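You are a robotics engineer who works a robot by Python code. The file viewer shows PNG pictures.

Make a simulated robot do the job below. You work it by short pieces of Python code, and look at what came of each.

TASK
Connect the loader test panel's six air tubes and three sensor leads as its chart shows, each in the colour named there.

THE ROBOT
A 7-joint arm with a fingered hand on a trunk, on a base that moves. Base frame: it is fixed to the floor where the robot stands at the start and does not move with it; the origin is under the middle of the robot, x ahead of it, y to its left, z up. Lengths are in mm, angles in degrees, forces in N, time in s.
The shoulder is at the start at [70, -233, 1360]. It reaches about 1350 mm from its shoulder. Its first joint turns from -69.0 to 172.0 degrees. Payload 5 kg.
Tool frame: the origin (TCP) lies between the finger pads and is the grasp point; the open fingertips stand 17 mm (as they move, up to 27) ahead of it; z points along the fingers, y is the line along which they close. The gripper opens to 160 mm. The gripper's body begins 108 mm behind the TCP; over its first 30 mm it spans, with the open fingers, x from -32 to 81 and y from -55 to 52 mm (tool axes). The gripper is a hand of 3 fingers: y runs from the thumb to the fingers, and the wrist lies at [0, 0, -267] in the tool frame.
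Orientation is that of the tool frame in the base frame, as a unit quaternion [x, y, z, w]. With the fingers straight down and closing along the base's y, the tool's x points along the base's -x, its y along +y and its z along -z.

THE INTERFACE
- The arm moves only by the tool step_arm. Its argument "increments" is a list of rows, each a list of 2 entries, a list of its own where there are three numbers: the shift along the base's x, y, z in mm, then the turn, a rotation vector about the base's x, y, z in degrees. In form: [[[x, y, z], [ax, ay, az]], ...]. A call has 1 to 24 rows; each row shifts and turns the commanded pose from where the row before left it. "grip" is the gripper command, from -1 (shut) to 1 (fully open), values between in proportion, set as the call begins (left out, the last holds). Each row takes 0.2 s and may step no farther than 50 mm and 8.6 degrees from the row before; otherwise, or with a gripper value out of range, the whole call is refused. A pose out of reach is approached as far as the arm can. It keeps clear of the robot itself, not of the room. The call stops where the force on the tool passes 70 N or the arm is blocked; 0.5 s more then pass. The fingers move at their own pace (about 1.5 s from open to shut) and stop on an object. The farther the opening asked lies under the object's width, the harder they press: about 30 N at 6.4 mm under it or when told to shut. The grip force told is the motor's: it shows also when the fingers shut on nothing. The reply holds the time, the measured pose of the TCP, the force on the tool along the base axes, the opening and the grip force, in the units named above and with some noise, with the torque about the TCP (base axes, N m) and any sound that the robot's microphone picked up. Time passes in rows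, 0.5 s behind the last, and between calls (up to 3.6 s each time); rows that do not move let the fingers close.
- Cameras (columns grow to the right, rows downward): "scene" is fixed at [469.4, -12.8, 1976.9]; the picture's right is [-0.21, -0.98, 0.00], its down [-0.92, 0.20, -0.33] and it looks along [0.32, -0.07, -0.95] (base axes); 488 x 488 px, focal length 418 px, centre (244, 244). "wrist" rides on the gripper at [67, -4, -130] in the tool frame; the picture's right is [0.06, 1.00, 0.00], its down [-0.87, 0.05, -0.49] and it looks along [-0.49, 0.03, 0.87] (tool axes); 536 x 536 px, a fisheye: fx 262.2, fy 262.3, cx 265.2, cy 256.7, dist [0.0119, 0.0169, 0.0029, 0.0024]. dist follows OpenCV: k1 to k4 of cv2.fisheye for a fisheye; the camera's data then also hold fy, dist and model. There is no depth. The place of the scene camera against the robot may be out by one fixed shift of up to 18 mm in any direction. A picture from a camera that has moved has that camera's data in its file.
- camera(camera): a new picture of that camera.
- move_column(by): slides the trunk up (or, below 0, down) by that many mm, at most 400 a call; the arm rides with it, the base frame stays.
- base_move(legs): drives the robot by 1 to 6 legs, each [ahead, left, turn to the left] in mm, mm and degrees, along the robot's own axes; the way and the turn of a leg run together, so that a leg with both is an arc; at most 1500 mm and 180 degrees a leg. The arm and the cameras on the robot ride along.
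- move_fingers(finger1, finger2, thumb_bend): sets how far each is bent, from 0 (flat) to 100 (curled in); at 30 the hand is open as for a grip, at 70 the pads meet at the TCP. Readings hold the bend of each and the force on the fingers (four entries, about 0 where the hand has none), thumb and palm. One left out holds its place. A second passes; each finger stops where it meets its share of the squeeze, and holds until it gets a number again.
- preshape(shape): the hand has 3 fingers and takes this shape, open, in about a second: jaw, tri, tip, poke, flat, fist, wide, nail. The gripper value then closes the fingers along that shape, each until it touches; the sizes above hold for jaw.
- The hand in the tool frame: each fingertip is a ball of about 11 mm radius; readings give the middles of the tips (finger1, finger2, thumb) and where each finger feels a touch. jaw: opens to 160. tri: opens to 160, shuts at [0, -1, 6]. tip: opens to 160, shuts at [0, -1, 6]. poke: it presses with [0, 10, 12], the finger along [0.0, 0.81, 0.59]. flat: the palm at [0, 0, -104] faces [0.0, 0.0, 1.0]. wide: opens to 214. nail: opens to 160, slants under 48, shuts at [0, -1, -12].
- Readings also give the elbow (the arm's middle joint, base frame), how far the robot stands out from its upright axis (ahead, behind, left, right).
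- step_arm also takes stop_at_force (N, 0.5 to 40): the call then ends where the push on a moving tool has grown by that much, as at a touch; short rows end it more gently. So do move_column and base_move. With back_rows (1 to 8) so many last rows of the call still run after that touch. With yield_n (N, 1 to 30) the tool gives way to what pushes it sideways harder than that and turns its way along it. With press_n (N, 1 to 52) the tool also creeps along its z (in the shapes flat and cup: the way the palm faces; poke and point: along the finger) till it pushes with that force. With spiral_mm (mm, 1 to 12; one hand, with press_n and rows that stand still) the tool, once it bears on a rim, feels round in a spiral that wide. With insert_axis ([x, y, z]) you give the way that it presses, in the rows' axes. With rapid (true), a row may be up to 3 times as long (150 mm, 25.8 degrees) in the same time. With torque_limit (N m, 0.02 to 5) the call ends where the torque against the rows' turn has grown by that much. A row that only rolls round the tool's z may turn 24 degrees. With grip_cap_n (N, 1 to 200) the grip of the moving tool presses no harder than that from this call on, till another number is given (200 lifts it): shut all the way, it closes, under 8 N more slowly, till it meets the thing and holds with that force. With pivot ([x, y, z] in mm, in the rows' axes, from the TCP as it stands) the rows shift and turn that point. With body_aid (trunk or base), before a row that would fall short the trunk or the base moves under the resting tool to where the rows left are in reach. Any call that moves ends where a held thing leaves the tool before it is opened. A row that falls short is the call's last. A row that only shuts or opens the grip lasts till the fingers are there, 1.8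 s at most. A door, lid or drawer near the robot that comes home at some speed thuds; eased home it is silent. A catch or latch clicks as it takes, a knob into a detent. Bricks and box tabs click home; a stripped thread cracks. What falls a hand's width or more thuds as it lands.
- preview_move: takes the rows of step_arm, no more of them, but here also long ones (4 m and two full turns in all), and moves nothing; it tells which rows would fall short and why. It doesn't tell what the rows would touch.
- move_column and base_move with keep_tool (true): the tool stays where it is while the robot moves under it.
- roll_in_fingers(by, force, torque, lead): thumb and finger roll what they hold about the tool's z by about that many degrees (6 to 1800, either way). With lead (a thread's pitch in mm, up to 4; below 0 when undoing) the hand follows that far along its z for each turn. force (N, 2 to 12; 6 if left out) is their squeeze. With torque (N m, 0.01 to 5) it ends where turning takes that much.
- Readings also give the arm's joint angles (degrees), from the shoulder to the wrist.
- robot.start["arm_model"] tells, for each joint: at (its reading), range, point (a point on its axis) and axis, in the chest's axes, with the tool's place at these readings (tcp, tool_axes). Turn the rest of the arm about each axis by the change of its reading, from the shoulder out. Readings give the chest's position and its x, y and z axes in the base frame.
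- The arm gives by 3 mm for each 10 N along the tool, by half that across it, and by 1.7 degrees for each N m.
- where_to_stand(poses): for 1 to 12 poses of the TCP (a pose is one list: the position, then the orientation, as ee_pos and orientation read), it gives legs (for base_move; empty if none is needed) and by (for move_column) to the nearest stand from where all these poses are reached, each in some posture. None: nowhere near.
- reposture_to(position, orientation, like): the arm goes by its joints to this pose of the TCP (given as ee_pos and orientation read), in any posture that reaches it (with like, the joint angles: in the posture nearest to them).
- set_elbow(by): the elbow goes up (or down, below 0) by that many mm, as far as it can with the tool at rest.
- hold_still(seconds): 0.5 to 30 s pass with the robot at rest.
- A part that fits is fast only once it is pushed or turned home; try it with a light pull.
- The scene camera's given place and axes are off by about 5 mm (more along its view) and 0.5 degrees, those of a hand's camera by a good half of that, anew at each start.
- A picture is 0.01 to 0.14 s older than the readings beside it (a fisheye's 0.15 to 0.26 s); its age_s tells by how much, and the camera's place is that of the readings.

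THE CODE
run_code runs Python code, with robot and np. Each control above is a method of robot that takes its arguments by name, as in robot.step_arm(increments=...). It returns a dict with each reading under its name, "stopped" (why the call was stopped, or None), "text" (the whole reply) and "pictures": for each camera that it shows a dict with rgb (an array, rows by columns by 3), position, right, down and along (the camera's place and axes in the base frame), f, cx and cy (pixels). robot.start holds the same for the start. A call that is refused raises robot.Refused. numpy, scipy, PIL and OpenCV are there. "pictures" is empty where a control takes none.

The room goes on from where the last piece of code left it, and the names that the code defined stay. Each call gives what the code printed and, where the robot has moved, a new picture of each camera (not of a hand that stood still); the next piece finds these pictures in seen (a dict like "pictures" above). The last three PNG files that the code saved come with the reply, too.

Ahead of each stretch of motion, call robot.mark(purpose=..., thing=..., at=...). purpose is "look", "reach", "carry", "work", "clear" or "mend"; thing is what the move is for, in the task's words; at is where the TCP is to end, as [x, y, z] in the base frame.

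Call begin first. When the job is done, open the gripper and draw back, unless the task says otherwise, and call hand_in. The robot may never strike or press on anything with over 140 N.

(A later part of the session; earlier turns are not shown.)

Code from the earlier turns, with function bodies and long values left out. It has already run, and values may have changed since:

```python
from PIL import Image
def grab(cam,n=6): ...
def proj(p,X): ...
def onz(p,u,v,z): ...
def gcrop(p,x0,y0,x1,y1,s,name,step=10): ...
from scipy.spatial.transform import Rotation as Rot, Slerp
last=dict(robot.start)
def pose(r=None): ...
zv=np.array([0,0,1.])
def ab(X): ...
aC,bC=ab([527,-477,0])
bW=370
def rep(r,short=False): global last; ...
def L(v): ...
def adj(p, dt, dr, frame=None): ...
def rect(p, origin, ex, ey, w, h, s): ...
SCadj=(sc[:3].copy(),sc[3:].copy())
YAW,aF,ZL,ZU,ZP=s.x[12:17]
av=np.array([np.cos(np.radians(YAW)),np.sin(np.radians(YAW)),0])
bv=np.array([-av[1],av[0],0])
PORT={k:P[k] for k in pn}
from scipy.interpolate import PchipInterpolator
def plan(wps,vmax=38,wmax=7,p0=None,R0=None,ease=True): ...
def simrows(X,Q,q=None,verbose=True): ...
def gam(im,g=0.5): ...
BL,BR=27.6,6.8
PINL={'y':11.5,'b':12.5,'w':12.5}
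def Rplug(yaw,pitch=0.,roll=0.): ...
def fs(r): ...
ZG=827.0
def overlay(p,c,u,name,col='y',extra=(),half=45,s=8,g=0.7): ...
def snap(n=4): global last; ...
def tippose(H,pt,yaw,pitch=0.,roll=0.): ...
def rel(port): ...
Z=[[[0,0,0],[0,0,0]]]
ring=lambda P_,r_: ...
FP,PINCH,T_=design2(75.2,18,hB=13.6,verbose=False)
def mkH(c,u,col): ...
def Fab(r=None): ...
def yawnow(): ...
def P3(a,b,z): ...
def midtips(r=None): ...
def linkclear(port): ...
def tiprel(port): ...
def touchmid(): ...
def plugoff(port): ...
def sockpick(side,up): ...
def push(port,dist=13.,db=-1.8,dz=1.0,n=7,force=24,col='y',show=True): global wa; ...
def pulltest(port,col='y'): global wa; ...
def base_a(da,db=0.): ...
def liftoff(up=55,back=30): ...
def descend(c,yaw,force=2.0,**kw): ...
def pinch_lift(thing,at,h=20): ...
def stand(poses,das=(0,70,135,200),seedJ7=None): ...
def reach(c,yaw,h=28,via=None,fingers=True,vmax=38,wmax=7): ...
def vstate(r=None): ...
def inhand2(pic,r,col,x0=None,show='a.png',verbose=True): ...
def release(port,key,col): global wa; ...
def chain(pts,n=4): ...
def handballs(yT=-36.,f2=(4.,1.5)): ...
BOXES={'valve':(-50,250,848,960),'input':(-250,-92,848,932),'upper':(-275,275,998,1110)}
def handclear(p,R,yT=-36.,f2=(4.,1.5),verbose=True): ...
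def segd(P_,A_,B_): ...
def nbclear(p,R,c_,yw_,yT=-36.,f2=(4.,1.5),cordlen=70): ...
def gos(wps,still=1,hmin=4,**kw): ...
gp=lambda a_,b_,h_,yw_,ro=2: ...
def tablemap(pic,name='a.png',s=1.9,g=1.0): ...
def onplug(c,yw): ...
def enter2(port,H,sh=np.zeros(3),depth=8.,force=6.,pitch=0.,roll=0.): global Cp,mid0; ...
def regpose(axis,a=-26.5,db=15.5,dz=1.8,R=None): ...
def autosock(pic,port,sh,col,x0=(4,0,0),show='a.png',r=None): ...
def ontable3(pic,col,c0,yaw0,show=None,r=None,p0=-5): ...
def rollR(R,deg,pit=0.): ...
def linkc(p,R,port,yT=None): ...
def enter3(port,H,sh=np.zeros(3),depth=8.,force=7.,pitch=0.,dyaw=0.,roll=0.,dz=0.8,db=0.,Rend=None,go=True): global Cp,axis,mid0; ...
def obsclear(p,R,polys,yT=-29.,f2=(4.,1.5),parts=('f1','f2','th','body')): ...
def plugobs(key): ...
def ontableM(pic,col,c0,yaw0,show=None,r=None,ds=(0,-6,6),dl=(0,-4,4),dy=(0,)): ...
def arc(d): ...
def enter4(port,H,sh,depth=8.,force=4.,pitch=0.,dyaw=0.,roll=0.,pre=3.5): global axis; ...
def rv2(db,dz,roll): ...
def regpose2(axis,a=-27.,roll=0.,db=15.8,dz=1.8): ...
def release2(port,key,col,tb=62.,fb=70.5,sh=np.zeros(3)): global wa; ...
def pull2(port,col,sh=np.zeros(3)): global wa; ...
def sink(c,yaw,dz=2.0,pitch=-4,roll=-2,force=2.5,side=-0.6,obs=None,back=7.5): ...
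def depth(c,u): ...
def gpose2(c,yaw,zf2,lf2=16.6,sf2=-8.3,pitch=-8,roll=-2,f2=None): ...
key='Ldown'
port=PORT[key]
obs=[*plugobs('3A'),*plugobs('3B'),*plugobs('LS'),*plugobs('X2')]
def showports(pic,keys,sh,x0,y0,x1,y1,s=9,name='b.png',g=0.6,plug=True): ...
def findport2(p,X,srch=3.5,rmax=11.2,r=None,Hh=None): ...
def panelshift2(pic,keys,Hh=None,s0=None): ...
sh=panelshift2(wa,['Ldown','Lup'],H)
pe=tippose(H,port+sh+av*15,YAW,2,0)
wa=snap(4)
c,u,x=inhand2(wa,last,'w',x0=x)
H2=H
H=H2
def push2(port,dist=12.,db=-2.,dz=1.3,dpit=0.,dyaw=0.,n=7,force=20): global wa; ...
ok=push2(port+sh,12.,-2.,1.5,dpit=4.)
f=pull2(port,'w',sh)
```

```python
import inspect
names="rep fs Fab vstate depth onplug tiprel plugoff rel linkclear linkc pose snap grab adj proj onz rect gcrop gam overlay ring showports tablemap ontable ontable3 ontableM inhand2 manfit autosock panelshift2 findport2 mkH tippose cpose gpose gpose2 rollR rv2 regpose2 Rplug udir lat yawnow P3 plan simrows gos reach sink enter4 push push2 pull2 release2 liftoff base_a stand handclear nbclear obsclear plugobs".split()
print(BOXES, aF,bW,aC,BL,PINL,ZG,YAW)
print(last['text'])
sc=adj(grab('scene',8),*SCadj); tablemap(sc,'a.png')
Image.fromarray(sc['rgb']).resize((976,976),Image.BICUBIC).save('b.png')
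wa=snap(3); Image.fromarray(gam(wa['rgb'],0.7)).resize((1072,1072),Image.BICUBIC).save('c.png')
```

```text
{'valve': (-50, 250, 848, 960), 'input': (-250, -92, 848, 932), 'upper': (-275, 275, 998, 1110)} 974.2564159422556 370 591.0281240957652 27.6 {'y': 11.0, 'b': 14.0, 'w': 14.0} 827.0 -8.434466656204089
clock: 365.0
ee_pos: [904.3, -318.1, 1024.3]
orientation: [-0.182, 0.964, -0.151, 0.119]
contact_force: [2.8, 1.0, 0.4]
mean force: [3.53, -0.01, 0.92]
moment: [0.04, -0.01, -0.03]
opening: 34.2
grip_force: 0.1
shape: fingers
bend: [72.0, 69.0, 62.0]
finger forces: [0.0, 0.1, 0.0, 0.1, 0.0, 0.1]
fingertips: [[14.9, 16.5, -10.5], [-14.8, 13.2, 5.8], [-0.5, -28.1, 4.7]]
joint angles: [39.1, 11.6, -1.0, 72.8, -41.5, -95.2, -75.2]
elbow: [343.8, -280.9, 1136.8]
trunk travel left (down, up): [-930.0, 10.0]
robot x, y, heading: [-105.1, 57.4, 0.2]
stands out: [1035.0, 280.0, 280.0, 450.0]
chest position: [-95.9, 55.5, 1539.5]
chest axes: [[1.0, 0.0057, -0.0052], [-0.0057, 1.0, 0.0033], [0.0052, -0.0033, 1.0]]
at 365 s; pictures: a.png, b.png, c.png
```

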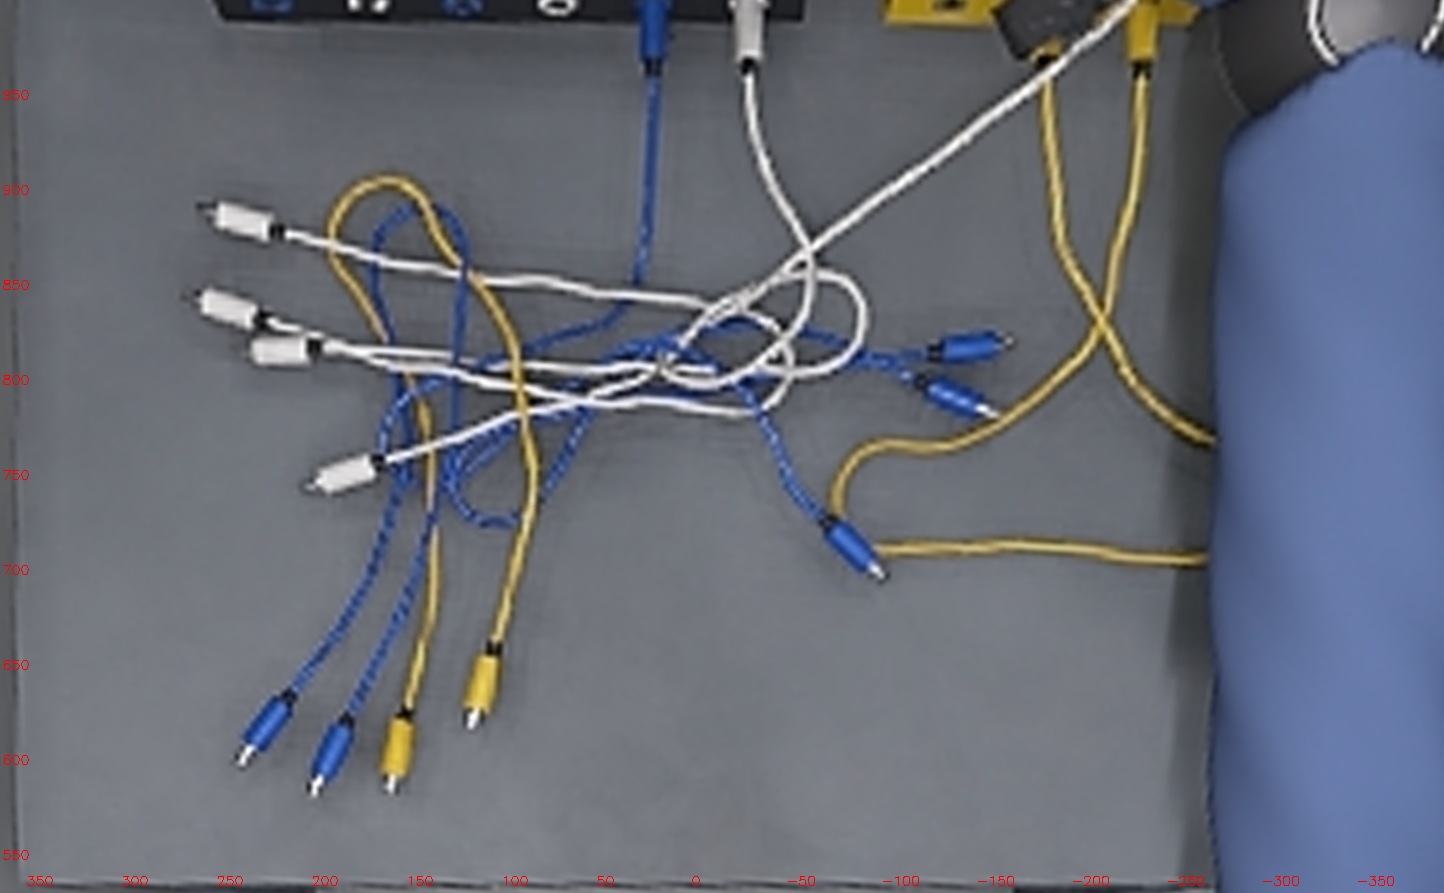

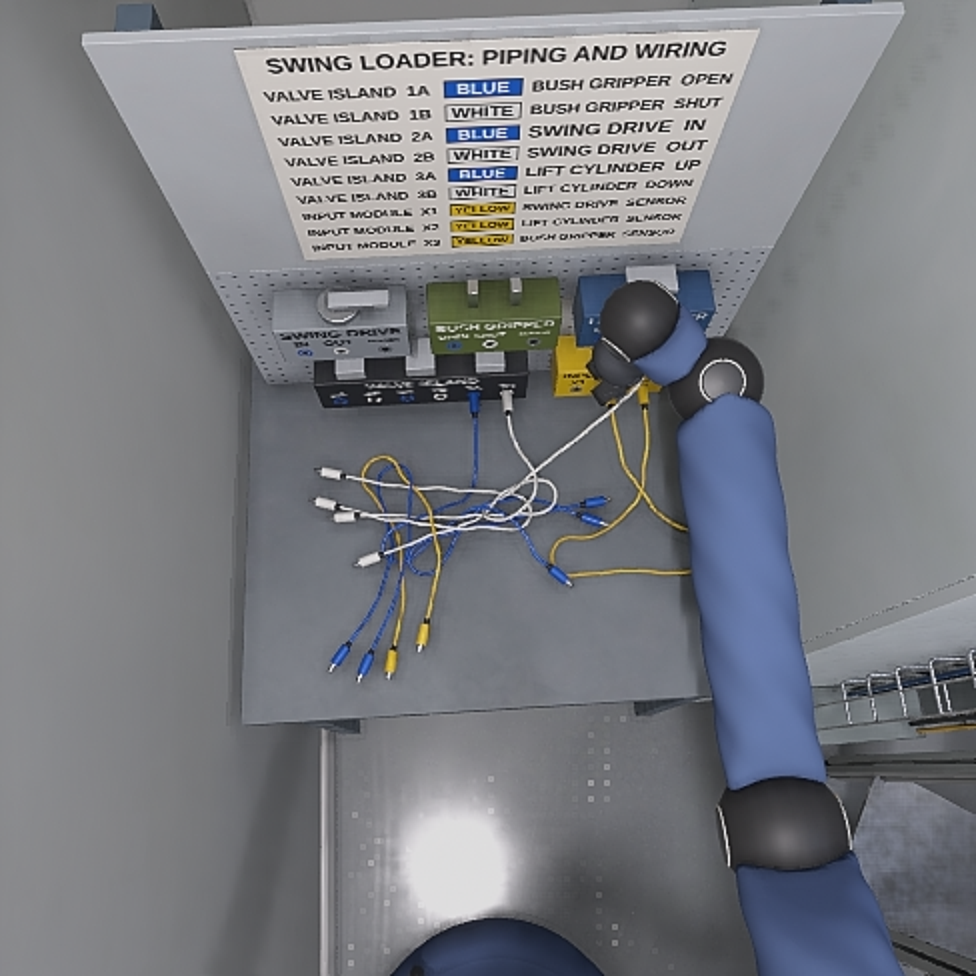

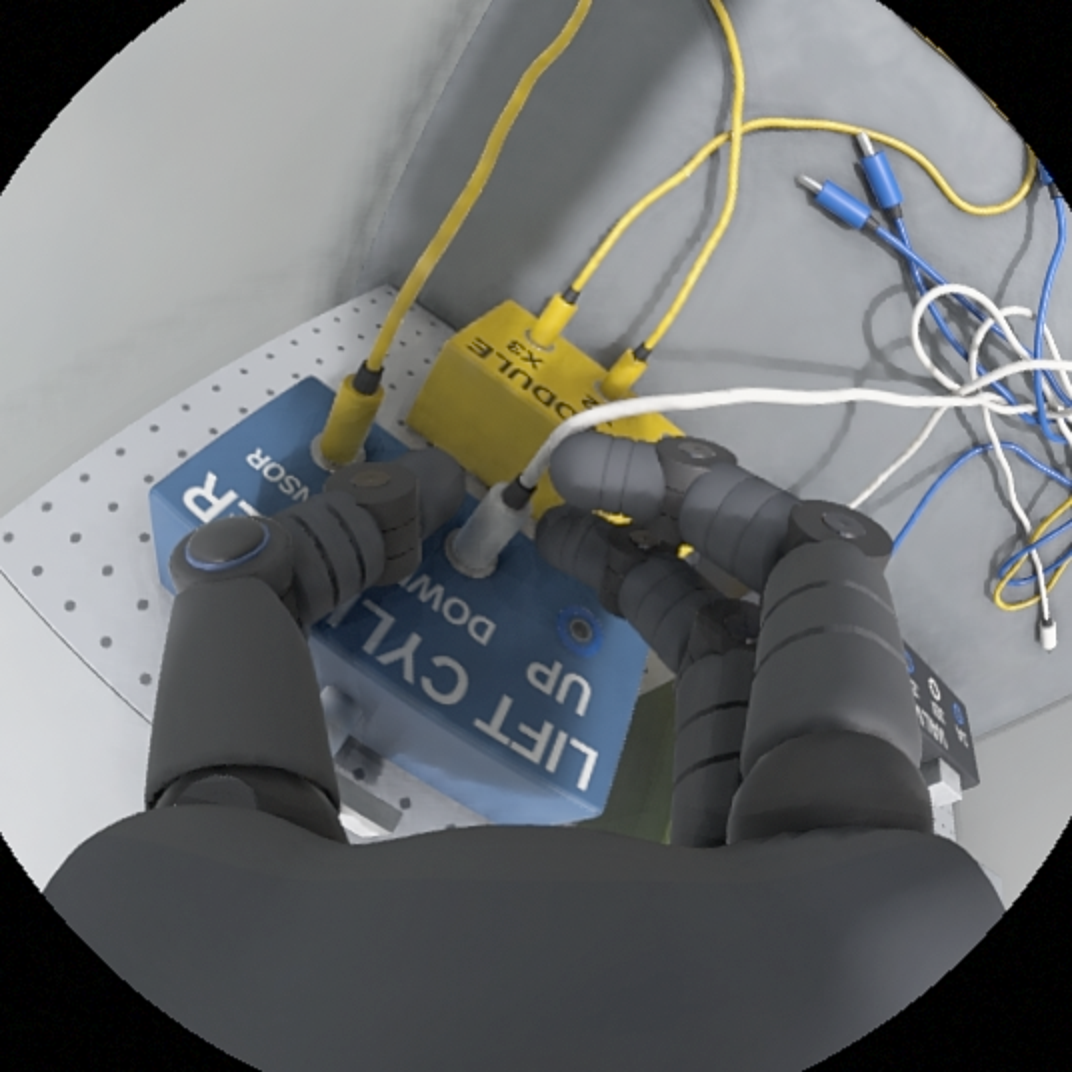

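```python
print('link',linkclear(PORT['Ldown'])); tiprel(PORT['Ldown'])
print('H',H['c'],H['u'],H['tip'])
Hy=mkH(H['c'],H['u'],'y')
f2p=(-15,-0.7,-1.8)
ps={'y6':gpose2(P3(640,112,827),168+YAW,3.2,f2=f2p),'X1':tippose(Hy,PORT['X1']+av*11,YAW,3,-12),'b3':gpose2(P3(712,-82,827),-138+YAW,3.2,f2=f2p),
'Lup':tippose(H,PORT['Lup']+av*14,YAW,3,0),'y3':gpose2(P3(696,-355,827),-90+YAW,3.2,f2=f2p),'GS':tippose(Hy,PORT['GS']+av*11,YAW,3,0)}
stand(ps,das=(0,-50,-76,-100,-140))
# close look at the pile
im=rect(sc,P3(920,290,826),-bv,-av,470,350,3.0); Image.fromarray(gam(im,0.9)).save('a.png')
```

```text
link 8.855011775653153
    f2 [-23.7  21.4  -6.6] th [-17.8 -20.2   5.7]
H [-13.13  -8.1    6.19] [-0.85 -0.47  0.22] [-36.88 -21.23  12.25]
0 [('y6', [18, -13, 4, 83, 12, -106, 69], 9, 168), ('X1', [41, 13, -30, 56, -1, -86, -94], 29, 36), ('b3', [29, -1, 6, 68, 3, -113, 19], 2, 102), ('Lup', [40, 11, -11, 72, 0, -97, -108], 18, 37), ('y3', [22, 14, 6, 75, -2, -112, -32], 3, 42), ('GS', [42, 7, -17, 69, 2, -98, -104], 17, 37)]
-50 [('y6', [24, -12, 3, 75, 21, -104, 61], 11, 168), ('X1', [48, 10, -31, 42, -2, -79, -94], 33, 36), ('b3', [35, 0, 6, 58, 3, -109, 18], 6, 102), ('Lup', [47, 8, -16, 58, 35, -91, -139], 24, 37), ('y3', [28, 14, 5, 66, -2, -109, -32], 6, 43), ('GS', [48, 6, -17, 59, 2, -93, -104], 22, 37)]
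-76 [('y6', [27, -11, 2, 70, 30, -103, 53], 12, 168), ('X1', [53, 8, -31, 33, -2, -75, -94], 31, 36), ('b3', [49, 3, 22, 29, -72, -104, 84], 11, 101), ('Lup', [49, 9, -12, 55, 0, -90, -108], 25, 37), ('y3', [31, 15, 4, 61, -2, -107, -32], 8, 43), ('GS', [51, 4, -17, 51, 15, -89, -117], 26, 37)]
-100 [('y6', [33, -10, -1, 61, 53, -102, 34], 13, 168), ('X1', [60, 4, -32, 17, -2, -67, -95], 15, 36), ('b3', [53, 6, 13, 22, -63, -95, 78], 20, 101), ('Lup', [52, 9, -12, 49, -5, -86, -104], 29, 37), ('y3', [44, 15, -16, 38, 71, -104, -95], 11, 50), ('GS', [55, 5, -16, 45, -3, -86, -101], 28, 37)]
-140 [('y6', [41, -8, 22, 47, -67, -95, 135], 15, 168), ('X1', None), ('b3', [54, 0, 4, 23, 28, -94, -5], 21, 101), ('Lup', [71, 11, -34, 16, -46, -62, -60], 14, 37), ('y3', [48, 12, -8, 31, 54, -95, -82], 20, 50), ('GS', [68, -4, -4, 15, 36, -67, -141], 13, 37)]
at 365 s; pictures: a.png
```

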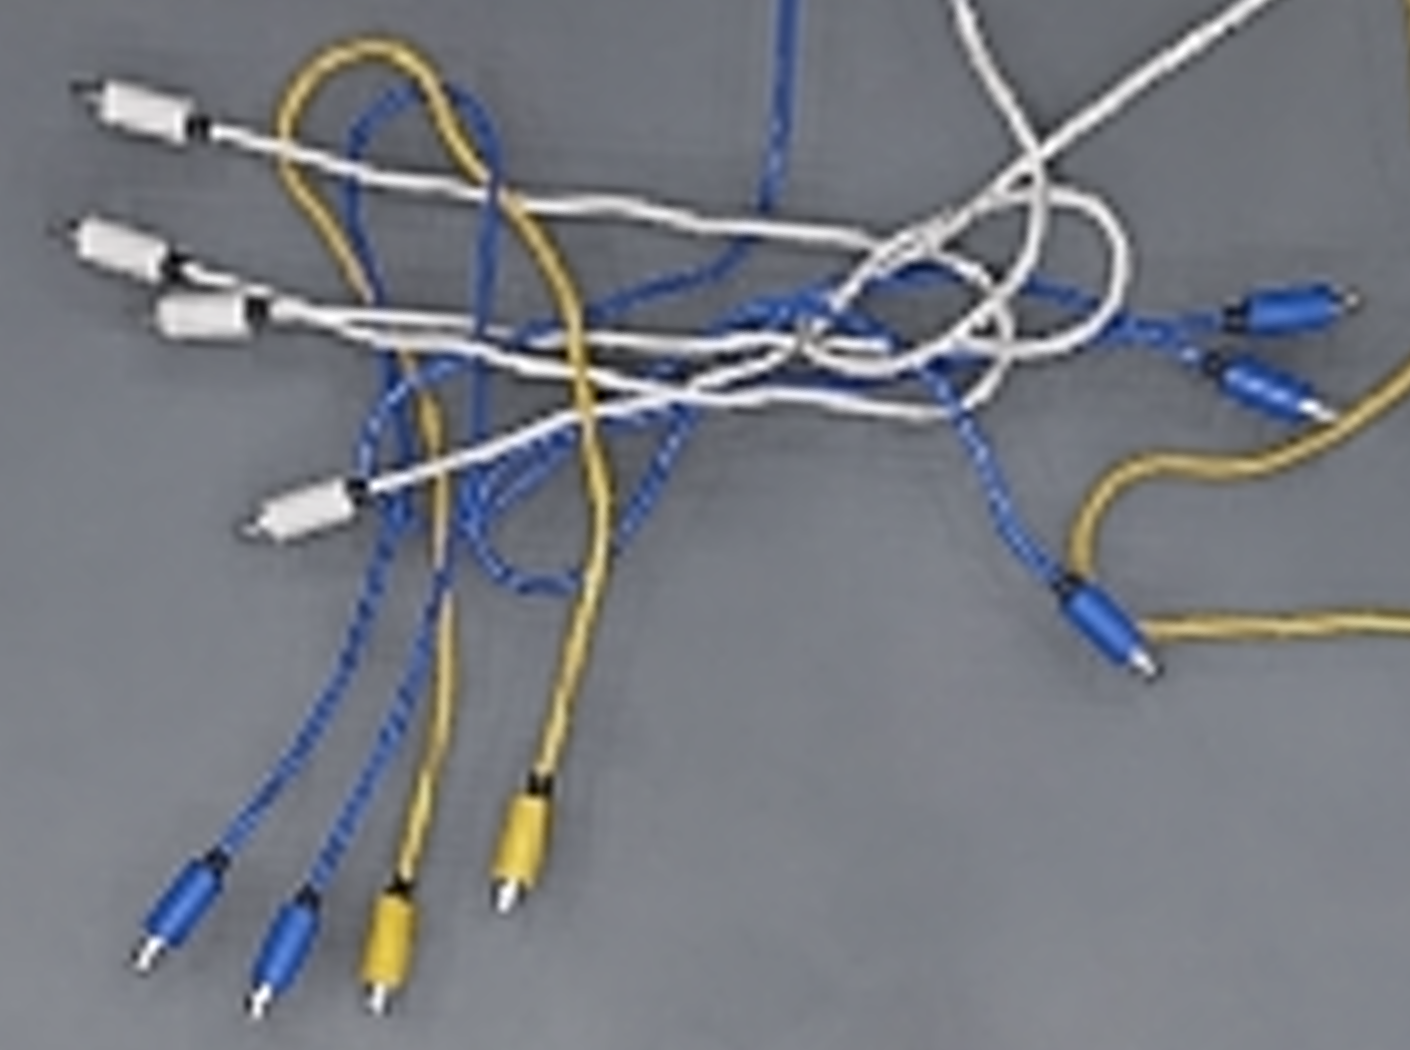

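```python
p,R=pose()
robot.mark(purpose='clear',thing='white tube in LIFT CYLINDER DOWN',at=L(p-av*100+zv*60))
r=gos([(p-av*3+zv*14-bv*1,R),(p-av*9+zv*34,R),(p-av*24+zv*60,R)],still=1,vmax=14,stop_at_force=12); Fab(r)
wa=snap(3); Image.fromarray(gam(wa['rgb'],0.7)).resize((1072,1072),Image.BICUBIC).save('c.png')
```

```text
sim end q [  39.    8.    6.   79.  -44. -104.  -79.] min margin 11 min clear 49 rows 7
   hand clear start 3 min 4 end 30
ee_pos [881.3, -316.5, 1083.7] | contact_force [0.3, -0.4, 0.8] | moment [-0.04, 0.02, 0.0] | opening 34.3 | grip_force 0.1 | joint angles [38.8, 7.6, 5.8, 80.1, -43.6, -103.9, -78.9] | elbow [343.4, -248.0, 1131.0]  
     ["joints allow a turn about the tool's z of: [340.0, -120.0]"]
   F mean a,b,z [ 0.4 -0.4  0.8] now [ 0.4 -0.4  0.8]
at 368 s; pictures: scene, wrist, c.png
```

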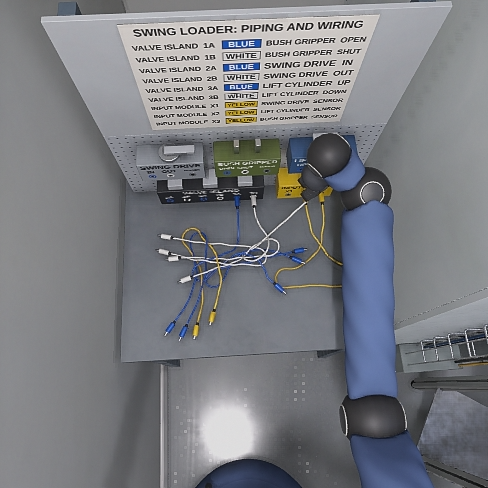

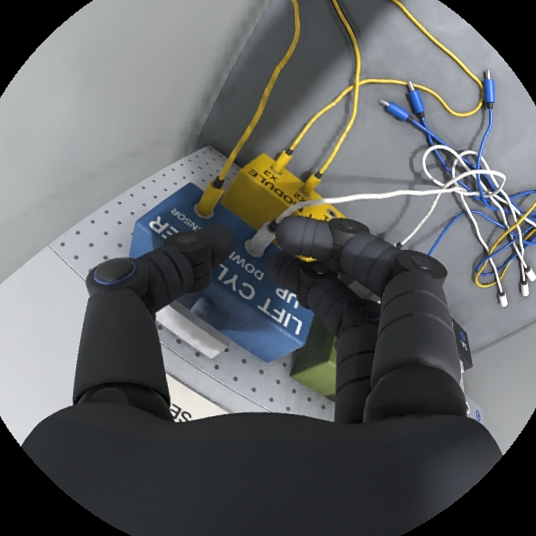

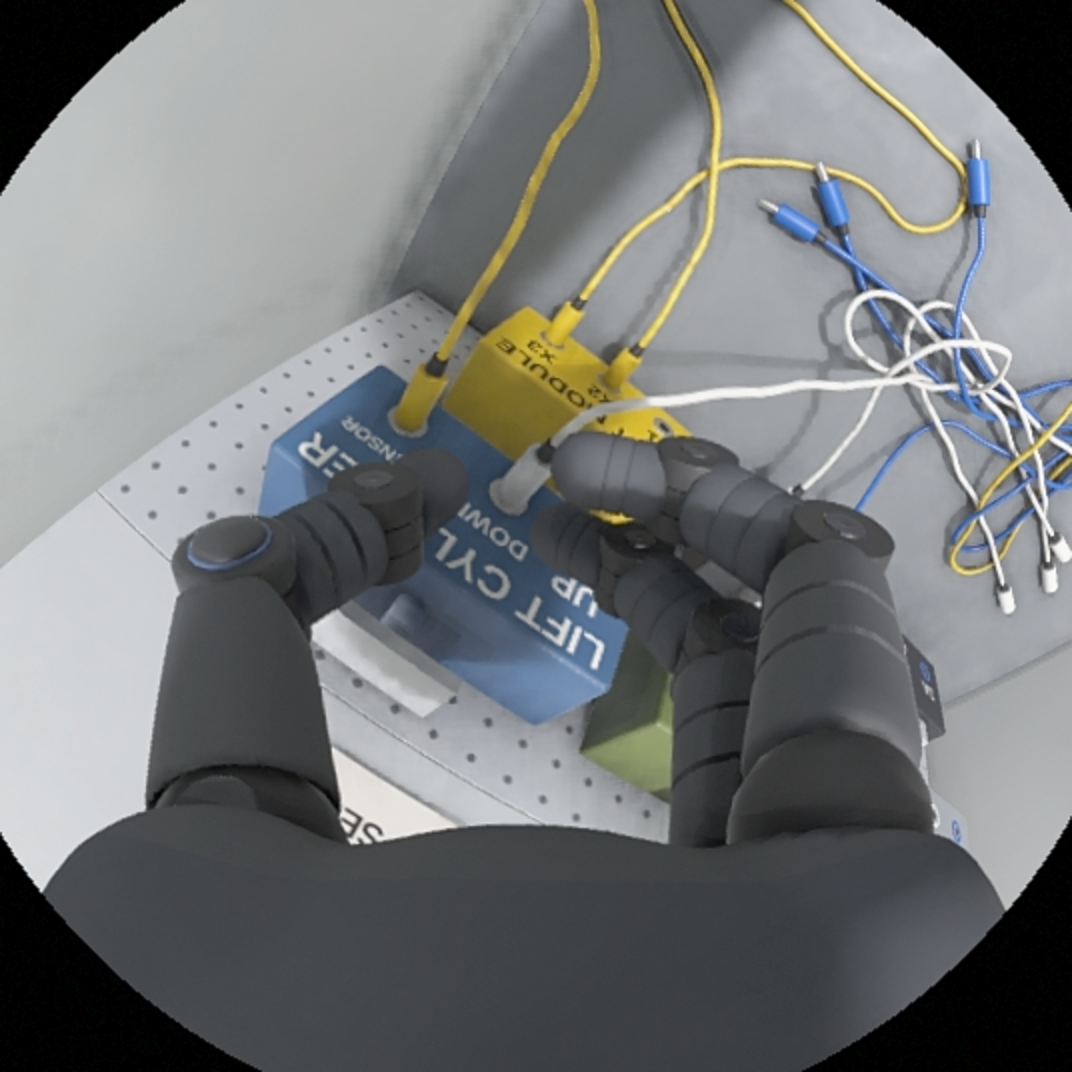

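```python
waL=wa
robot.mark(purpose='reach',thing='yellow sensor lead for X1',at=L(P3(648,105,853)))
r=base_a(-76)
waL2=snap(4); sc=adj(grab('scene',8),*SCadj)
Image.fromarray(gam(waL2['rgb'],0.7)).resize((1072,1072),Image.BICUBIC).save('c.png')
gcrop(sc,230,165,350,275,9,'a.png')
```

```text
ee_pos [804.6, -305.3, 1084.0] | contact_force [0.6, -0.3, -1.5] | moment [0.0, 0.01, 0.0] | opening 34.3 | grip_force 0.0 | joint angles [38.8, 7.7, 5.7, 79.9, -43.5, -103.8, -78.8] | elbow [269.8, -238.9, 1132.7]  
   base [-182.1, 69.9, 0.3] took 1.7
at 370 s; pictures: scene, wrist, c.png, a.png
```

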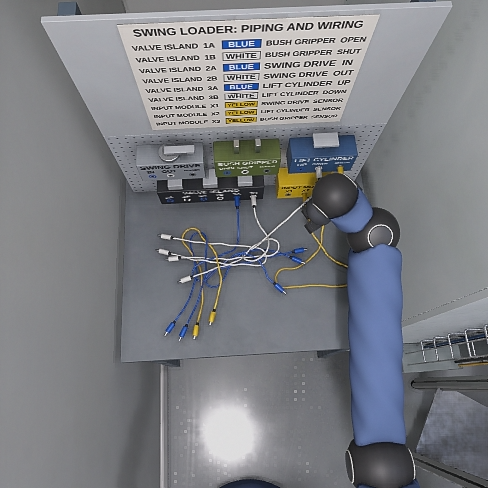

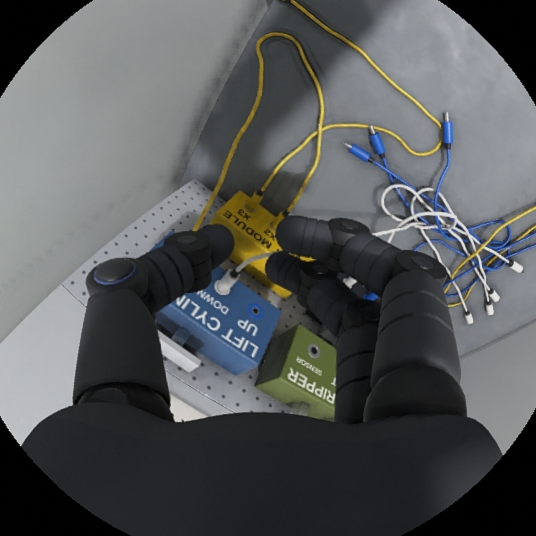

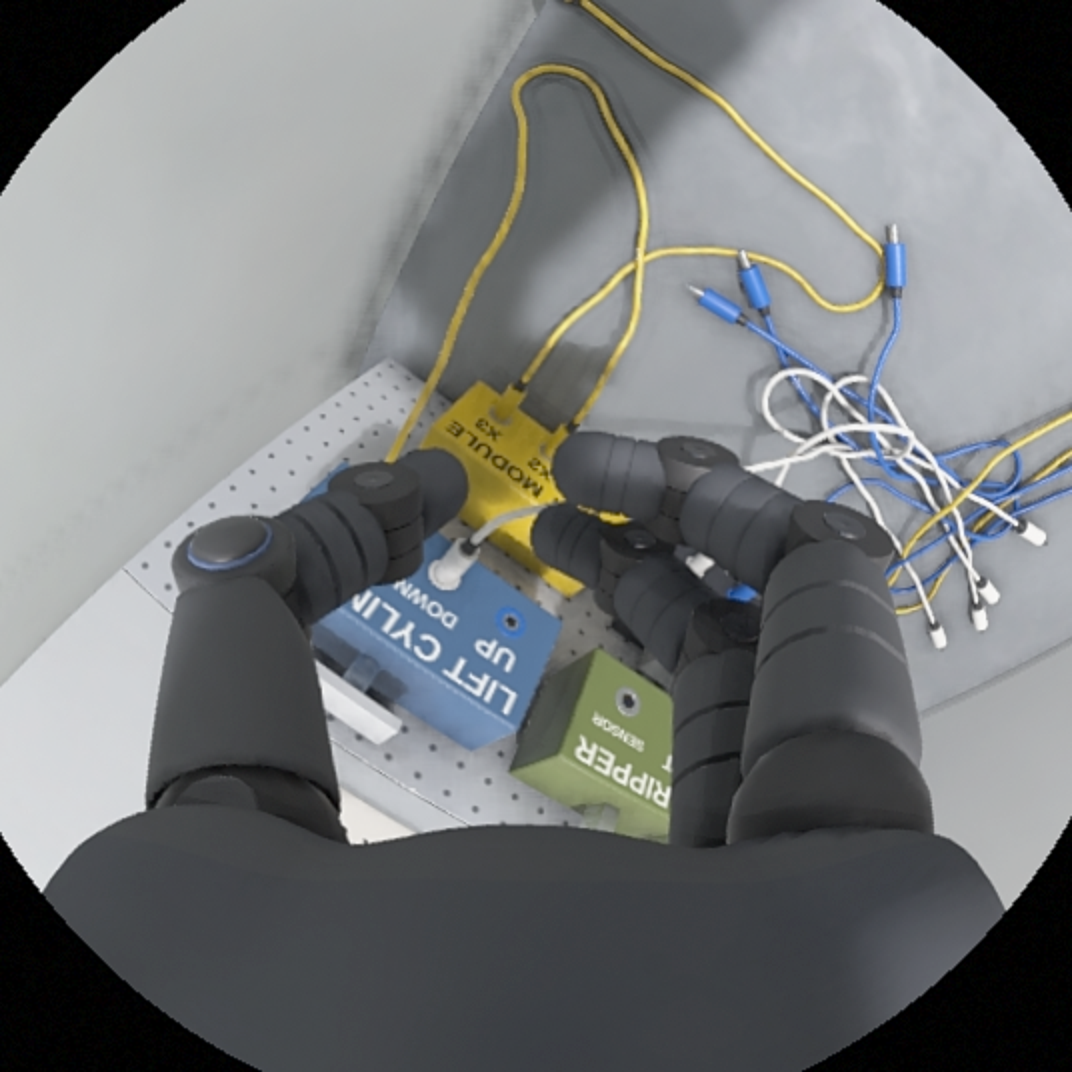

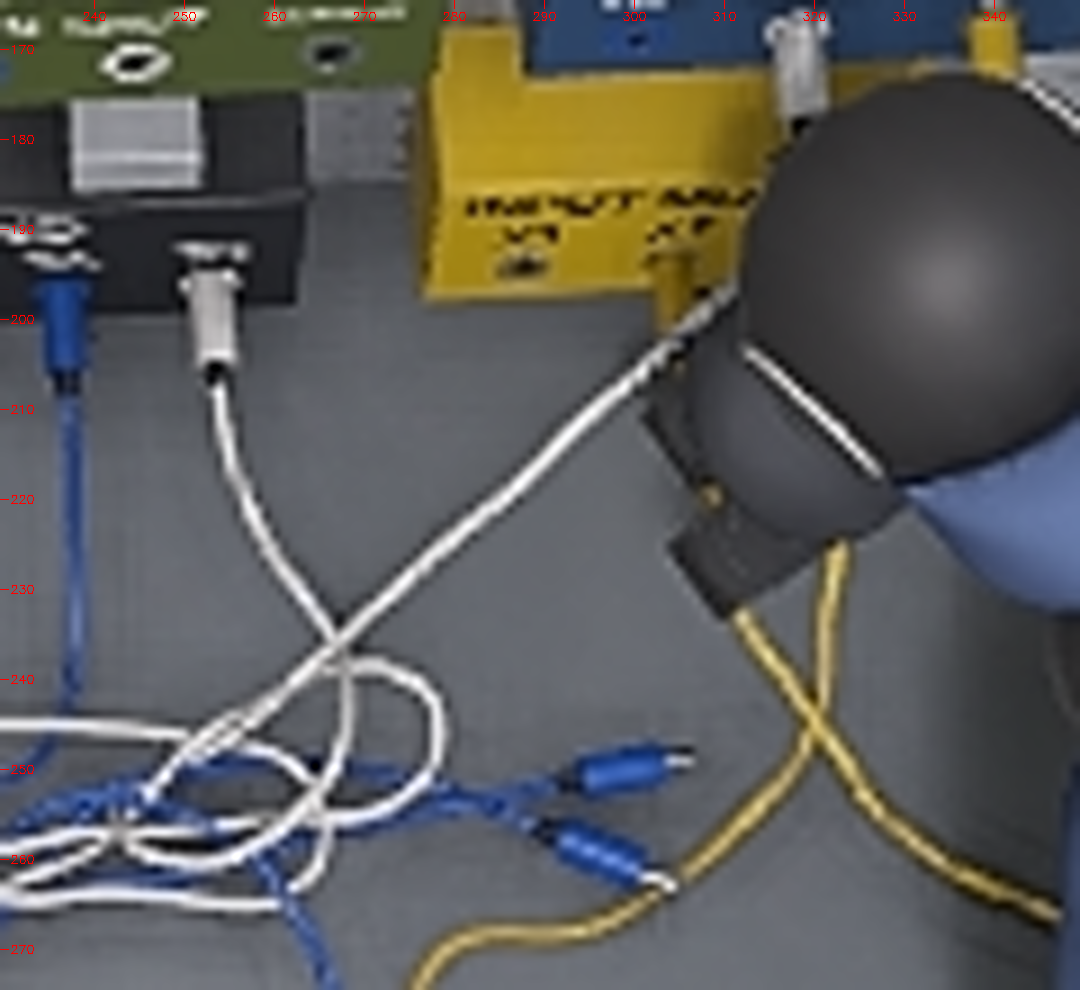

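```python
def tri_curve(p1,pts1,p2,poly2,zs=np.arange(822,1040,1.)):
    poly2=np.array(poly2,float); out=[]
    for u,v in pts1:
        X=np.array([onz(p1,u,v,z) for z in zs]); uv=proj(p2,X)
        d=np.min([segd(np.c_[uv,np.zeros(len(uv))],np.r_[poly2[i],0],np.r_[poly2[i+1],0]) for i in range(len(poly2)-1)],0)
        i=d.argmin(); out.append(X[i]); print((u,v),np.round([*ab(X[i]),X[i][2]]),'res %.1f'%d[i])
    return np.array(out)
scp=[(310,197),(304,203),(295,211),(285,220),(277,227),(267,236),(258,243),(251,248),(246,253)]
wp=np.array([(555,445),(575,420),(610,408),(660,400),(720,393),(790,386),(860,383),(900,378),(935,372),(990,372)])/2
LD=tri_curve(sc,scp,waL,wp)
LD=np.vstack([PORT['Ldown']-av*33,PORT['Ldown']-av*48-zv*4+bv*3,LD])
for roll in (0,-10,-15,-20):
    for pit in (3,):
        for a_ in (-40,-11,11):
            ps_=tippose(Hy,PORT['X1']+av*a_,YAW,pit,roll)
            print(roll,a_,[obsclear(*ps_,[(LD,2.5)],-20.,(-3.3,-4.5),parts=(k,)) for k in ('f1','f2','th','body')],'X2',obsclear(*ps_,plugobs('X2'),-20.,(-3.3,-4.5)),'Ld plug',obsclear(*ps_,plugobs('Ldown'),-20.,(-3.3,-4.5)),'box',handclear(*ps_,-20.,(-3.3,-4.5),False),'link %.1f'%linkc(*ps_,PORT['X1'],-20.))
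```

```text
Traceback (most recent call last):
  File "code250", line 10, in <module>
    LD=tri_curve(sc,scp,waL,wp)
  File "code250", line 4, in tri_curve
    X=np.array([onz(p1,u,v,z) for z in zs]); uv=proj(p2,X)
                ~~~^^^^^^^^^^
  File "code2", line 34, in onz
    o,d=ray(p,u,v); return o+d*(z-o[2])/d[2]
        ~~~^^^^^^^
TypeError: 'numpy.ndarray' object is not callable
at 370 s; pictures: none, as the robot has not moved
```

```python
def ray(p,u,v):
    x=(u-p['cx'])/p['f']; y=(v-p['cy'])/p.get('fy',p['f'])
    if p.get('dist') is not None and len(p.get('dist'))==4 and 'fish' in str(p.get('model','')):
        k=p['dist']; td=np.hypot(x,y); t=td
        for _ in range(20): t=td/(1+k[0]*t**2+k[1]*t**4+k[2]*t**6+k[3]*t**8)
        s=np.sin(t)/max(td,1e-9); d=np.array([x*s,y*s,np.cos(t)])
    else: d=np.array([x,y,1.])
    d=d[0]*np.array(p['right'])+d[1]*np.array(p['down'])+d[2]*np.array(p['along'])
    return np.array(p['position'],float),d/np.linalg.norm(d)
print(proj(sc,onz(sc,300,200,900)),proj(waL,onz(waL,400,150,850)))
LD=tri_curve(sc,scp,waL,wp)
LD=np.vstack([PORT['Ldown']-av*33,PORT['Ldown']-av*48-zv*4+bv*3,LD])
for roll in (0,-10,-15,-20):
    for pit in (3,):
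        for a_ in (-40,-11,11):
            ps_=tippose(Hy,PORT['X1']+av*a_,YAW,pit,roll)
            print(roll,a_,[obsclear(*ps_,[(LD,2.5)],-20.,(-3.3,-4.5),parts=(k,)) for k in ('f1','f2','th','body')],'X2',obsclear(*ps_,plugobs('X2'),-20.,(-3.3,-4.5)),'Ld plug',obsclear(*ps_,plugobs('Ldown'),-20.,(-3.3,-4.5)),'box',handclear(*ps_,-20.,(-3.3,-4.5),False),'link %.1f'%linkc(*ps_,PORT['X1'],-20.))
```

```text
[300. 200.] [400. 150.]
(310, 197) [ 902. -159. 1004.] res 0.0
(304, 203) [ 892. -144.  992.] res 0.1
(295, 211) [ 881. -122.  969.] res 0.1
(285, 220) [866. -97. 946.] res 0.0
(277, 227) [855. -76. 926.] res 0.1
(267, 236) [841. -50. 896.] res 0.0
(258, 243) [835. -26. 860.] res 0.0
(251, 248) [832.  -7. 828.] res 0.0
(246, 253) [819.   8. 822.] res 2.0
0 -40 [[-5.6], [0.8], [-14.7], [3.3]] X2 [37.6, 31.8] Ld plug [66.5, 62.5] box 51.2 link 57.8
0 -11 [[-5.2], [24.4], [5.5], [12.0]] X2 [17.2, 16.2] Ld plug [49.7, 47.8] box 22.3 link 28.8
0 11 [[12.7], [42.3], [24.9], [-1.0]] X2 [12.4, 16.2] Ld plug [41.4, 42.7] box 0.7 link 6.8
-10 -40 [[-8.7], [5.2], [-10.5], [17.8]] X2 [37.4, 32.4] Ld plug [73.2, 70.5] box 52.2 link 58.0
-10 -11 [[-0.9], [29.5], [14.4], [17.4]] X2 [19.0, 17.3] Ld plug [60.4, 60.6] box 23.8 link 29.0
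-10 11 [[18.3], [48.4], [33.4], [1.4]] X2 [13.0, 17.0] Ld plug [55.6, 58.1] box 2.1 link 7.0
-15 -40 [[-8.8], [6.9], [-5.2], [23.8]] X2 [37.3, 32.2] Ld plug [75.8, 73.9] box 52.6 link 58.1
-15 -11 [[1.1], [31.8], [19.6], [17.3]] X2 [19.7, 17.0] Ld plug [65.3, 65.8] box 24.3 link 29.1
-15 11 [[20.8], [51.0], [38.2], [3.8]] X2 [12.6, 16.6] Ld plug [61.7, 64.6] box 2.4 link 7.1
-20 -40 [[-9.6], [8.2], [-0.9], [28.9]] X2 [37.3, 32.3] Ld plug [78.0, 76.8] box 53.0 link 58.2
-20 -11 [[3.1], [33.9], [23.6], [17.5]] X2 [19.9, 17.1] Ld plug [69.0, 70.4] box 24.5 link 29.2
-20 11 [[23.0], [53.3], [43.2], [6.4]] X2 [12.6, 16.6] Ld plug [67.0, 70.1] box 2.7 link 7.2
at 370 s; pictures: none, as the robot has not moved
```

```python
c=P3(641,116,827); yw=168+YAW-360
pg,Rg=gpose2(c,yw,3.2+24,lf2=19,f2=f2p)
p,R=pose(); y0=yawnow(); print(y0)
robot.mark(purpose='reach',thing='yellow sensor lead for X1',at=L(gpose2(c,yw,3.2,lf2=17,f2=f2p)[0]))
wps=[(p+(pg-p)*[0.36,0.36,0.2],Rplug(y0+(yw-y0)/3,-2,-1)@FP.T),(p+(pg-p)*[0.75,0.75,0.58],Rplug(y0+(yw-y0)*2/3,-5,-2)@FP.T),(pg,Rg)]
r=gos(wps,still=0,wmax=8)
r=rep(robot.move_fingers(thumb_bend=60.5,finger2=75.5)); fs(r)
wa=snap(4); c,yw=ontableM(wa,'y',c,yw,'a.png',r=last); onplug(c,yw)
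Image.fromarray(gam(wa['rgb'],0.8)).resize((1072,1072),Image.BICUBIC).save('c.png')
```

```text
-7.212574563169548
sim end q [  30.   -8.   -5.   69.   49. -107.   40.] min margin -8 min clear 108 rows 27
   hand clear start 107 min 112 end 209
Traceback (most recent call last):
  File "code252", line 6, in <module>
    r=gos(wps,still=0,wmax=8)
  File "code148", line 22, in gos
    if not t.startswith('every row'): raise RuntimeError(t)
                                      ^^^^^^^^^^^^^^^^^^^^^
RuntimeError: would fall short: row 4, 5, 6, 7, 8, 9, 10, 11, 12, 13, 14 (row 4: joint 6 at its end (1 is at the shoulder); short by 22.0 mm and 11.0 degrees; another posture of the arm reaches the last pose; with body_aid the robot looks for a place from which the rows are in reach)
fingertips at the last pose, as now bent (base frame): [[685.0, -13.0, 856.0], [654.0, -12.0, 843.0], [662.0, 29.0, 856.0]]
at 370 s; pictures: scene, wrist
```

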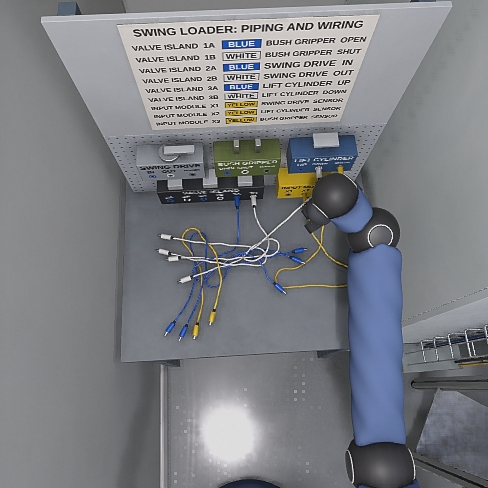

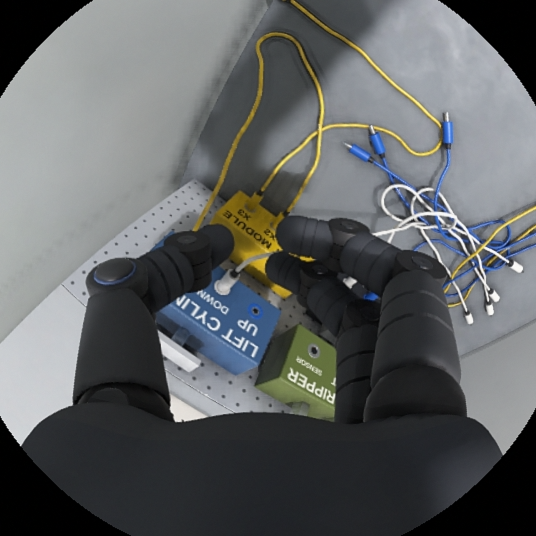

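```python
RD=np.diag([-1.,1.,-1.])
def swing(z):
    ax=np.cross([0,0,-1.],z); s=np.linalg.norm(ax); return Rot.from_rotvec(ax/max(s,1e-9)*np.arctan2(s,-z[2])).as_matrix()
def twist(R):
    M=swing(R[:,2]).T@R@RD.T; return np.degrees(np.arctan2(M[1,0],M[0,0]))
def transit(pg,Rg,via=(),turn=None,lean=0.,n=9,p0=None,R0=None,tr=(0.,1.)):
    """waypoints: the tool's z goes straight from its start to its end direction while the hand turns about it"""
    if p0 is None: p0,R0=pose()
    Ps=np.array([p0]+[np.array(v,float) for v in via]+[pg]); S=np.r_[0,np.cumsum(np.linalg.norm(np.diff(Ps,axis=0),axis=1))]; S/=S[-1]
    fp=PchipInterpolator(S,Ps) if len(Ps)>2 else (lambda t:Ps[0]+(Ps[1]-Ps[0])*t)
    t0,t1=twist(R0),twist(Rg); d=(t1-t0+180)%360-180
    if turn is not None: d+=360*round((turn-d)/360)
    out=[]
    for t in np.linspace(0,1,n+1)[1:]:
        s=np.clip((t-tr[0])/(tr[1]-tr[0]),0,1)
        h=R0[:2,2]*(1-s)+Rg[:2,2]*s+np.array([1,0.])*np.sin(np.radians(lean))*np.sin(np.pi*s); z=np.r_[h,-np.sqrt(1-h@h)]
        out.append((fp(t),swing(z)@Rot.from_euler('z',t0+d*s,degrees=True).as_matrix()@RD))
    return out
p,R=pose()
for lean in (0,8,14):
    wps=transit(pg,Rg,via=[p+(pg-p)*[0.5,0.5,0.33]],turn=-190,lean=lean)
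    rows,X,Q=plan(wps,38,8); simrows(X,Q)
```

```text
sim end q [  29.   -9.   -2.   70.   41. -106.   46.] min margin 6 min clear 135 rows 27
sim end q [  29.   -9.   -2.   70.   41. -106.   46.] min margin 9 min clear 135 rows 27
sim end q [  29.   -9.   -3.   70.   42. -106.   46.] min margin 9 min clear 135 rows 28
at 370 s; pictures: none, as the robot has not moved
```

```python
wps=transit(pg,Rg,via=[p+(pg-p)*[0.5,0.5,0.33]],turn=-190,lean=8)
r=gos(wps,still=0,wmax=8)
r=rep(robot.move_fingers(thumb_bend=60.5,finger2=75.5)); fs(r)
wa=snap(4); c,yw=ontableM(wa,'y',c,yw,'a.png',r=last); onplug(c,yw)
Image.fromarray(gam(wa['rgb'],0.8)).resize((1072,1072),Image.BICUBIC).save('c.png')
```

```text
sim end q [  29.   -9.   -2.   70.   41. -106.   46.] min margin 9 min clear 135 rows 27
   hand clear start 107 min 113 end 209
ee_pos [675.1, -17.0, 877.6] | contact_force [1.0, -0.3, 0.3] | moment [0.01, -0.01, 0.01] | opening 34.3 | grip_force 0.1 | joint angles [27.1, -7.7, -3.8, 76.2, 34.4, -106.1, 37.9] | elbow [177.5, -82.0, 1060.7]  
     ["joints allow a turn about the tool's z of: [160.0, -60.0]"]
ee_pos [666.8, 0.9, 851.9] | contact_force [1.0, 0.7, 0.8] | moment [-0.03, -0.02, 0.01] | opening 34.3 | grip_force 0.1 | joint angles [28.1, -9.0, -3.0, 71.3, 40.7, -106.7, 47.0] | elbow [188.8, -69.6, 1068.1]  
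     ["joints allow a turn about the tool's z of: [150.0, -40.0]"]
ee_pos [667.0, 1.0, 852.1] | contact_force [-0.2, 0.3, 0.5] | moment [-0.01, -0.02, 0.0] | opening 37.9 | grip_force 0.0 | joint angles [28.1, -9.0, -3.0, 71.3, 40.7, -106.7, 47.0] | elbow [188.8, -69.6, 1068.1]  
     ['mean force: [-0.06, 0.06, 0.03]']
   tips [[14.7, 15.7, -9.3], [-14.8, -0.7, -1.2], [-0.4, -31.8, 4.5]] [72.0, 75.0, 60.0] ff [0.0, 0.0, 0.0, 0.0, 0.0, 0.0] dist 34.7
ontableM a,b 641.7 113.9 heading -199.7 pitch -10.3 {'boot': 17, 'front': 11, 'back': 5, 'sil': 25} rms 0.38
   f2 s,l,z [-10.   17.1  25.9]  th [ -1.4 -16.4  29.3]  hand yaw off 367.9
at 377 s; pictures: scene, wrist, a.png, c.png
```

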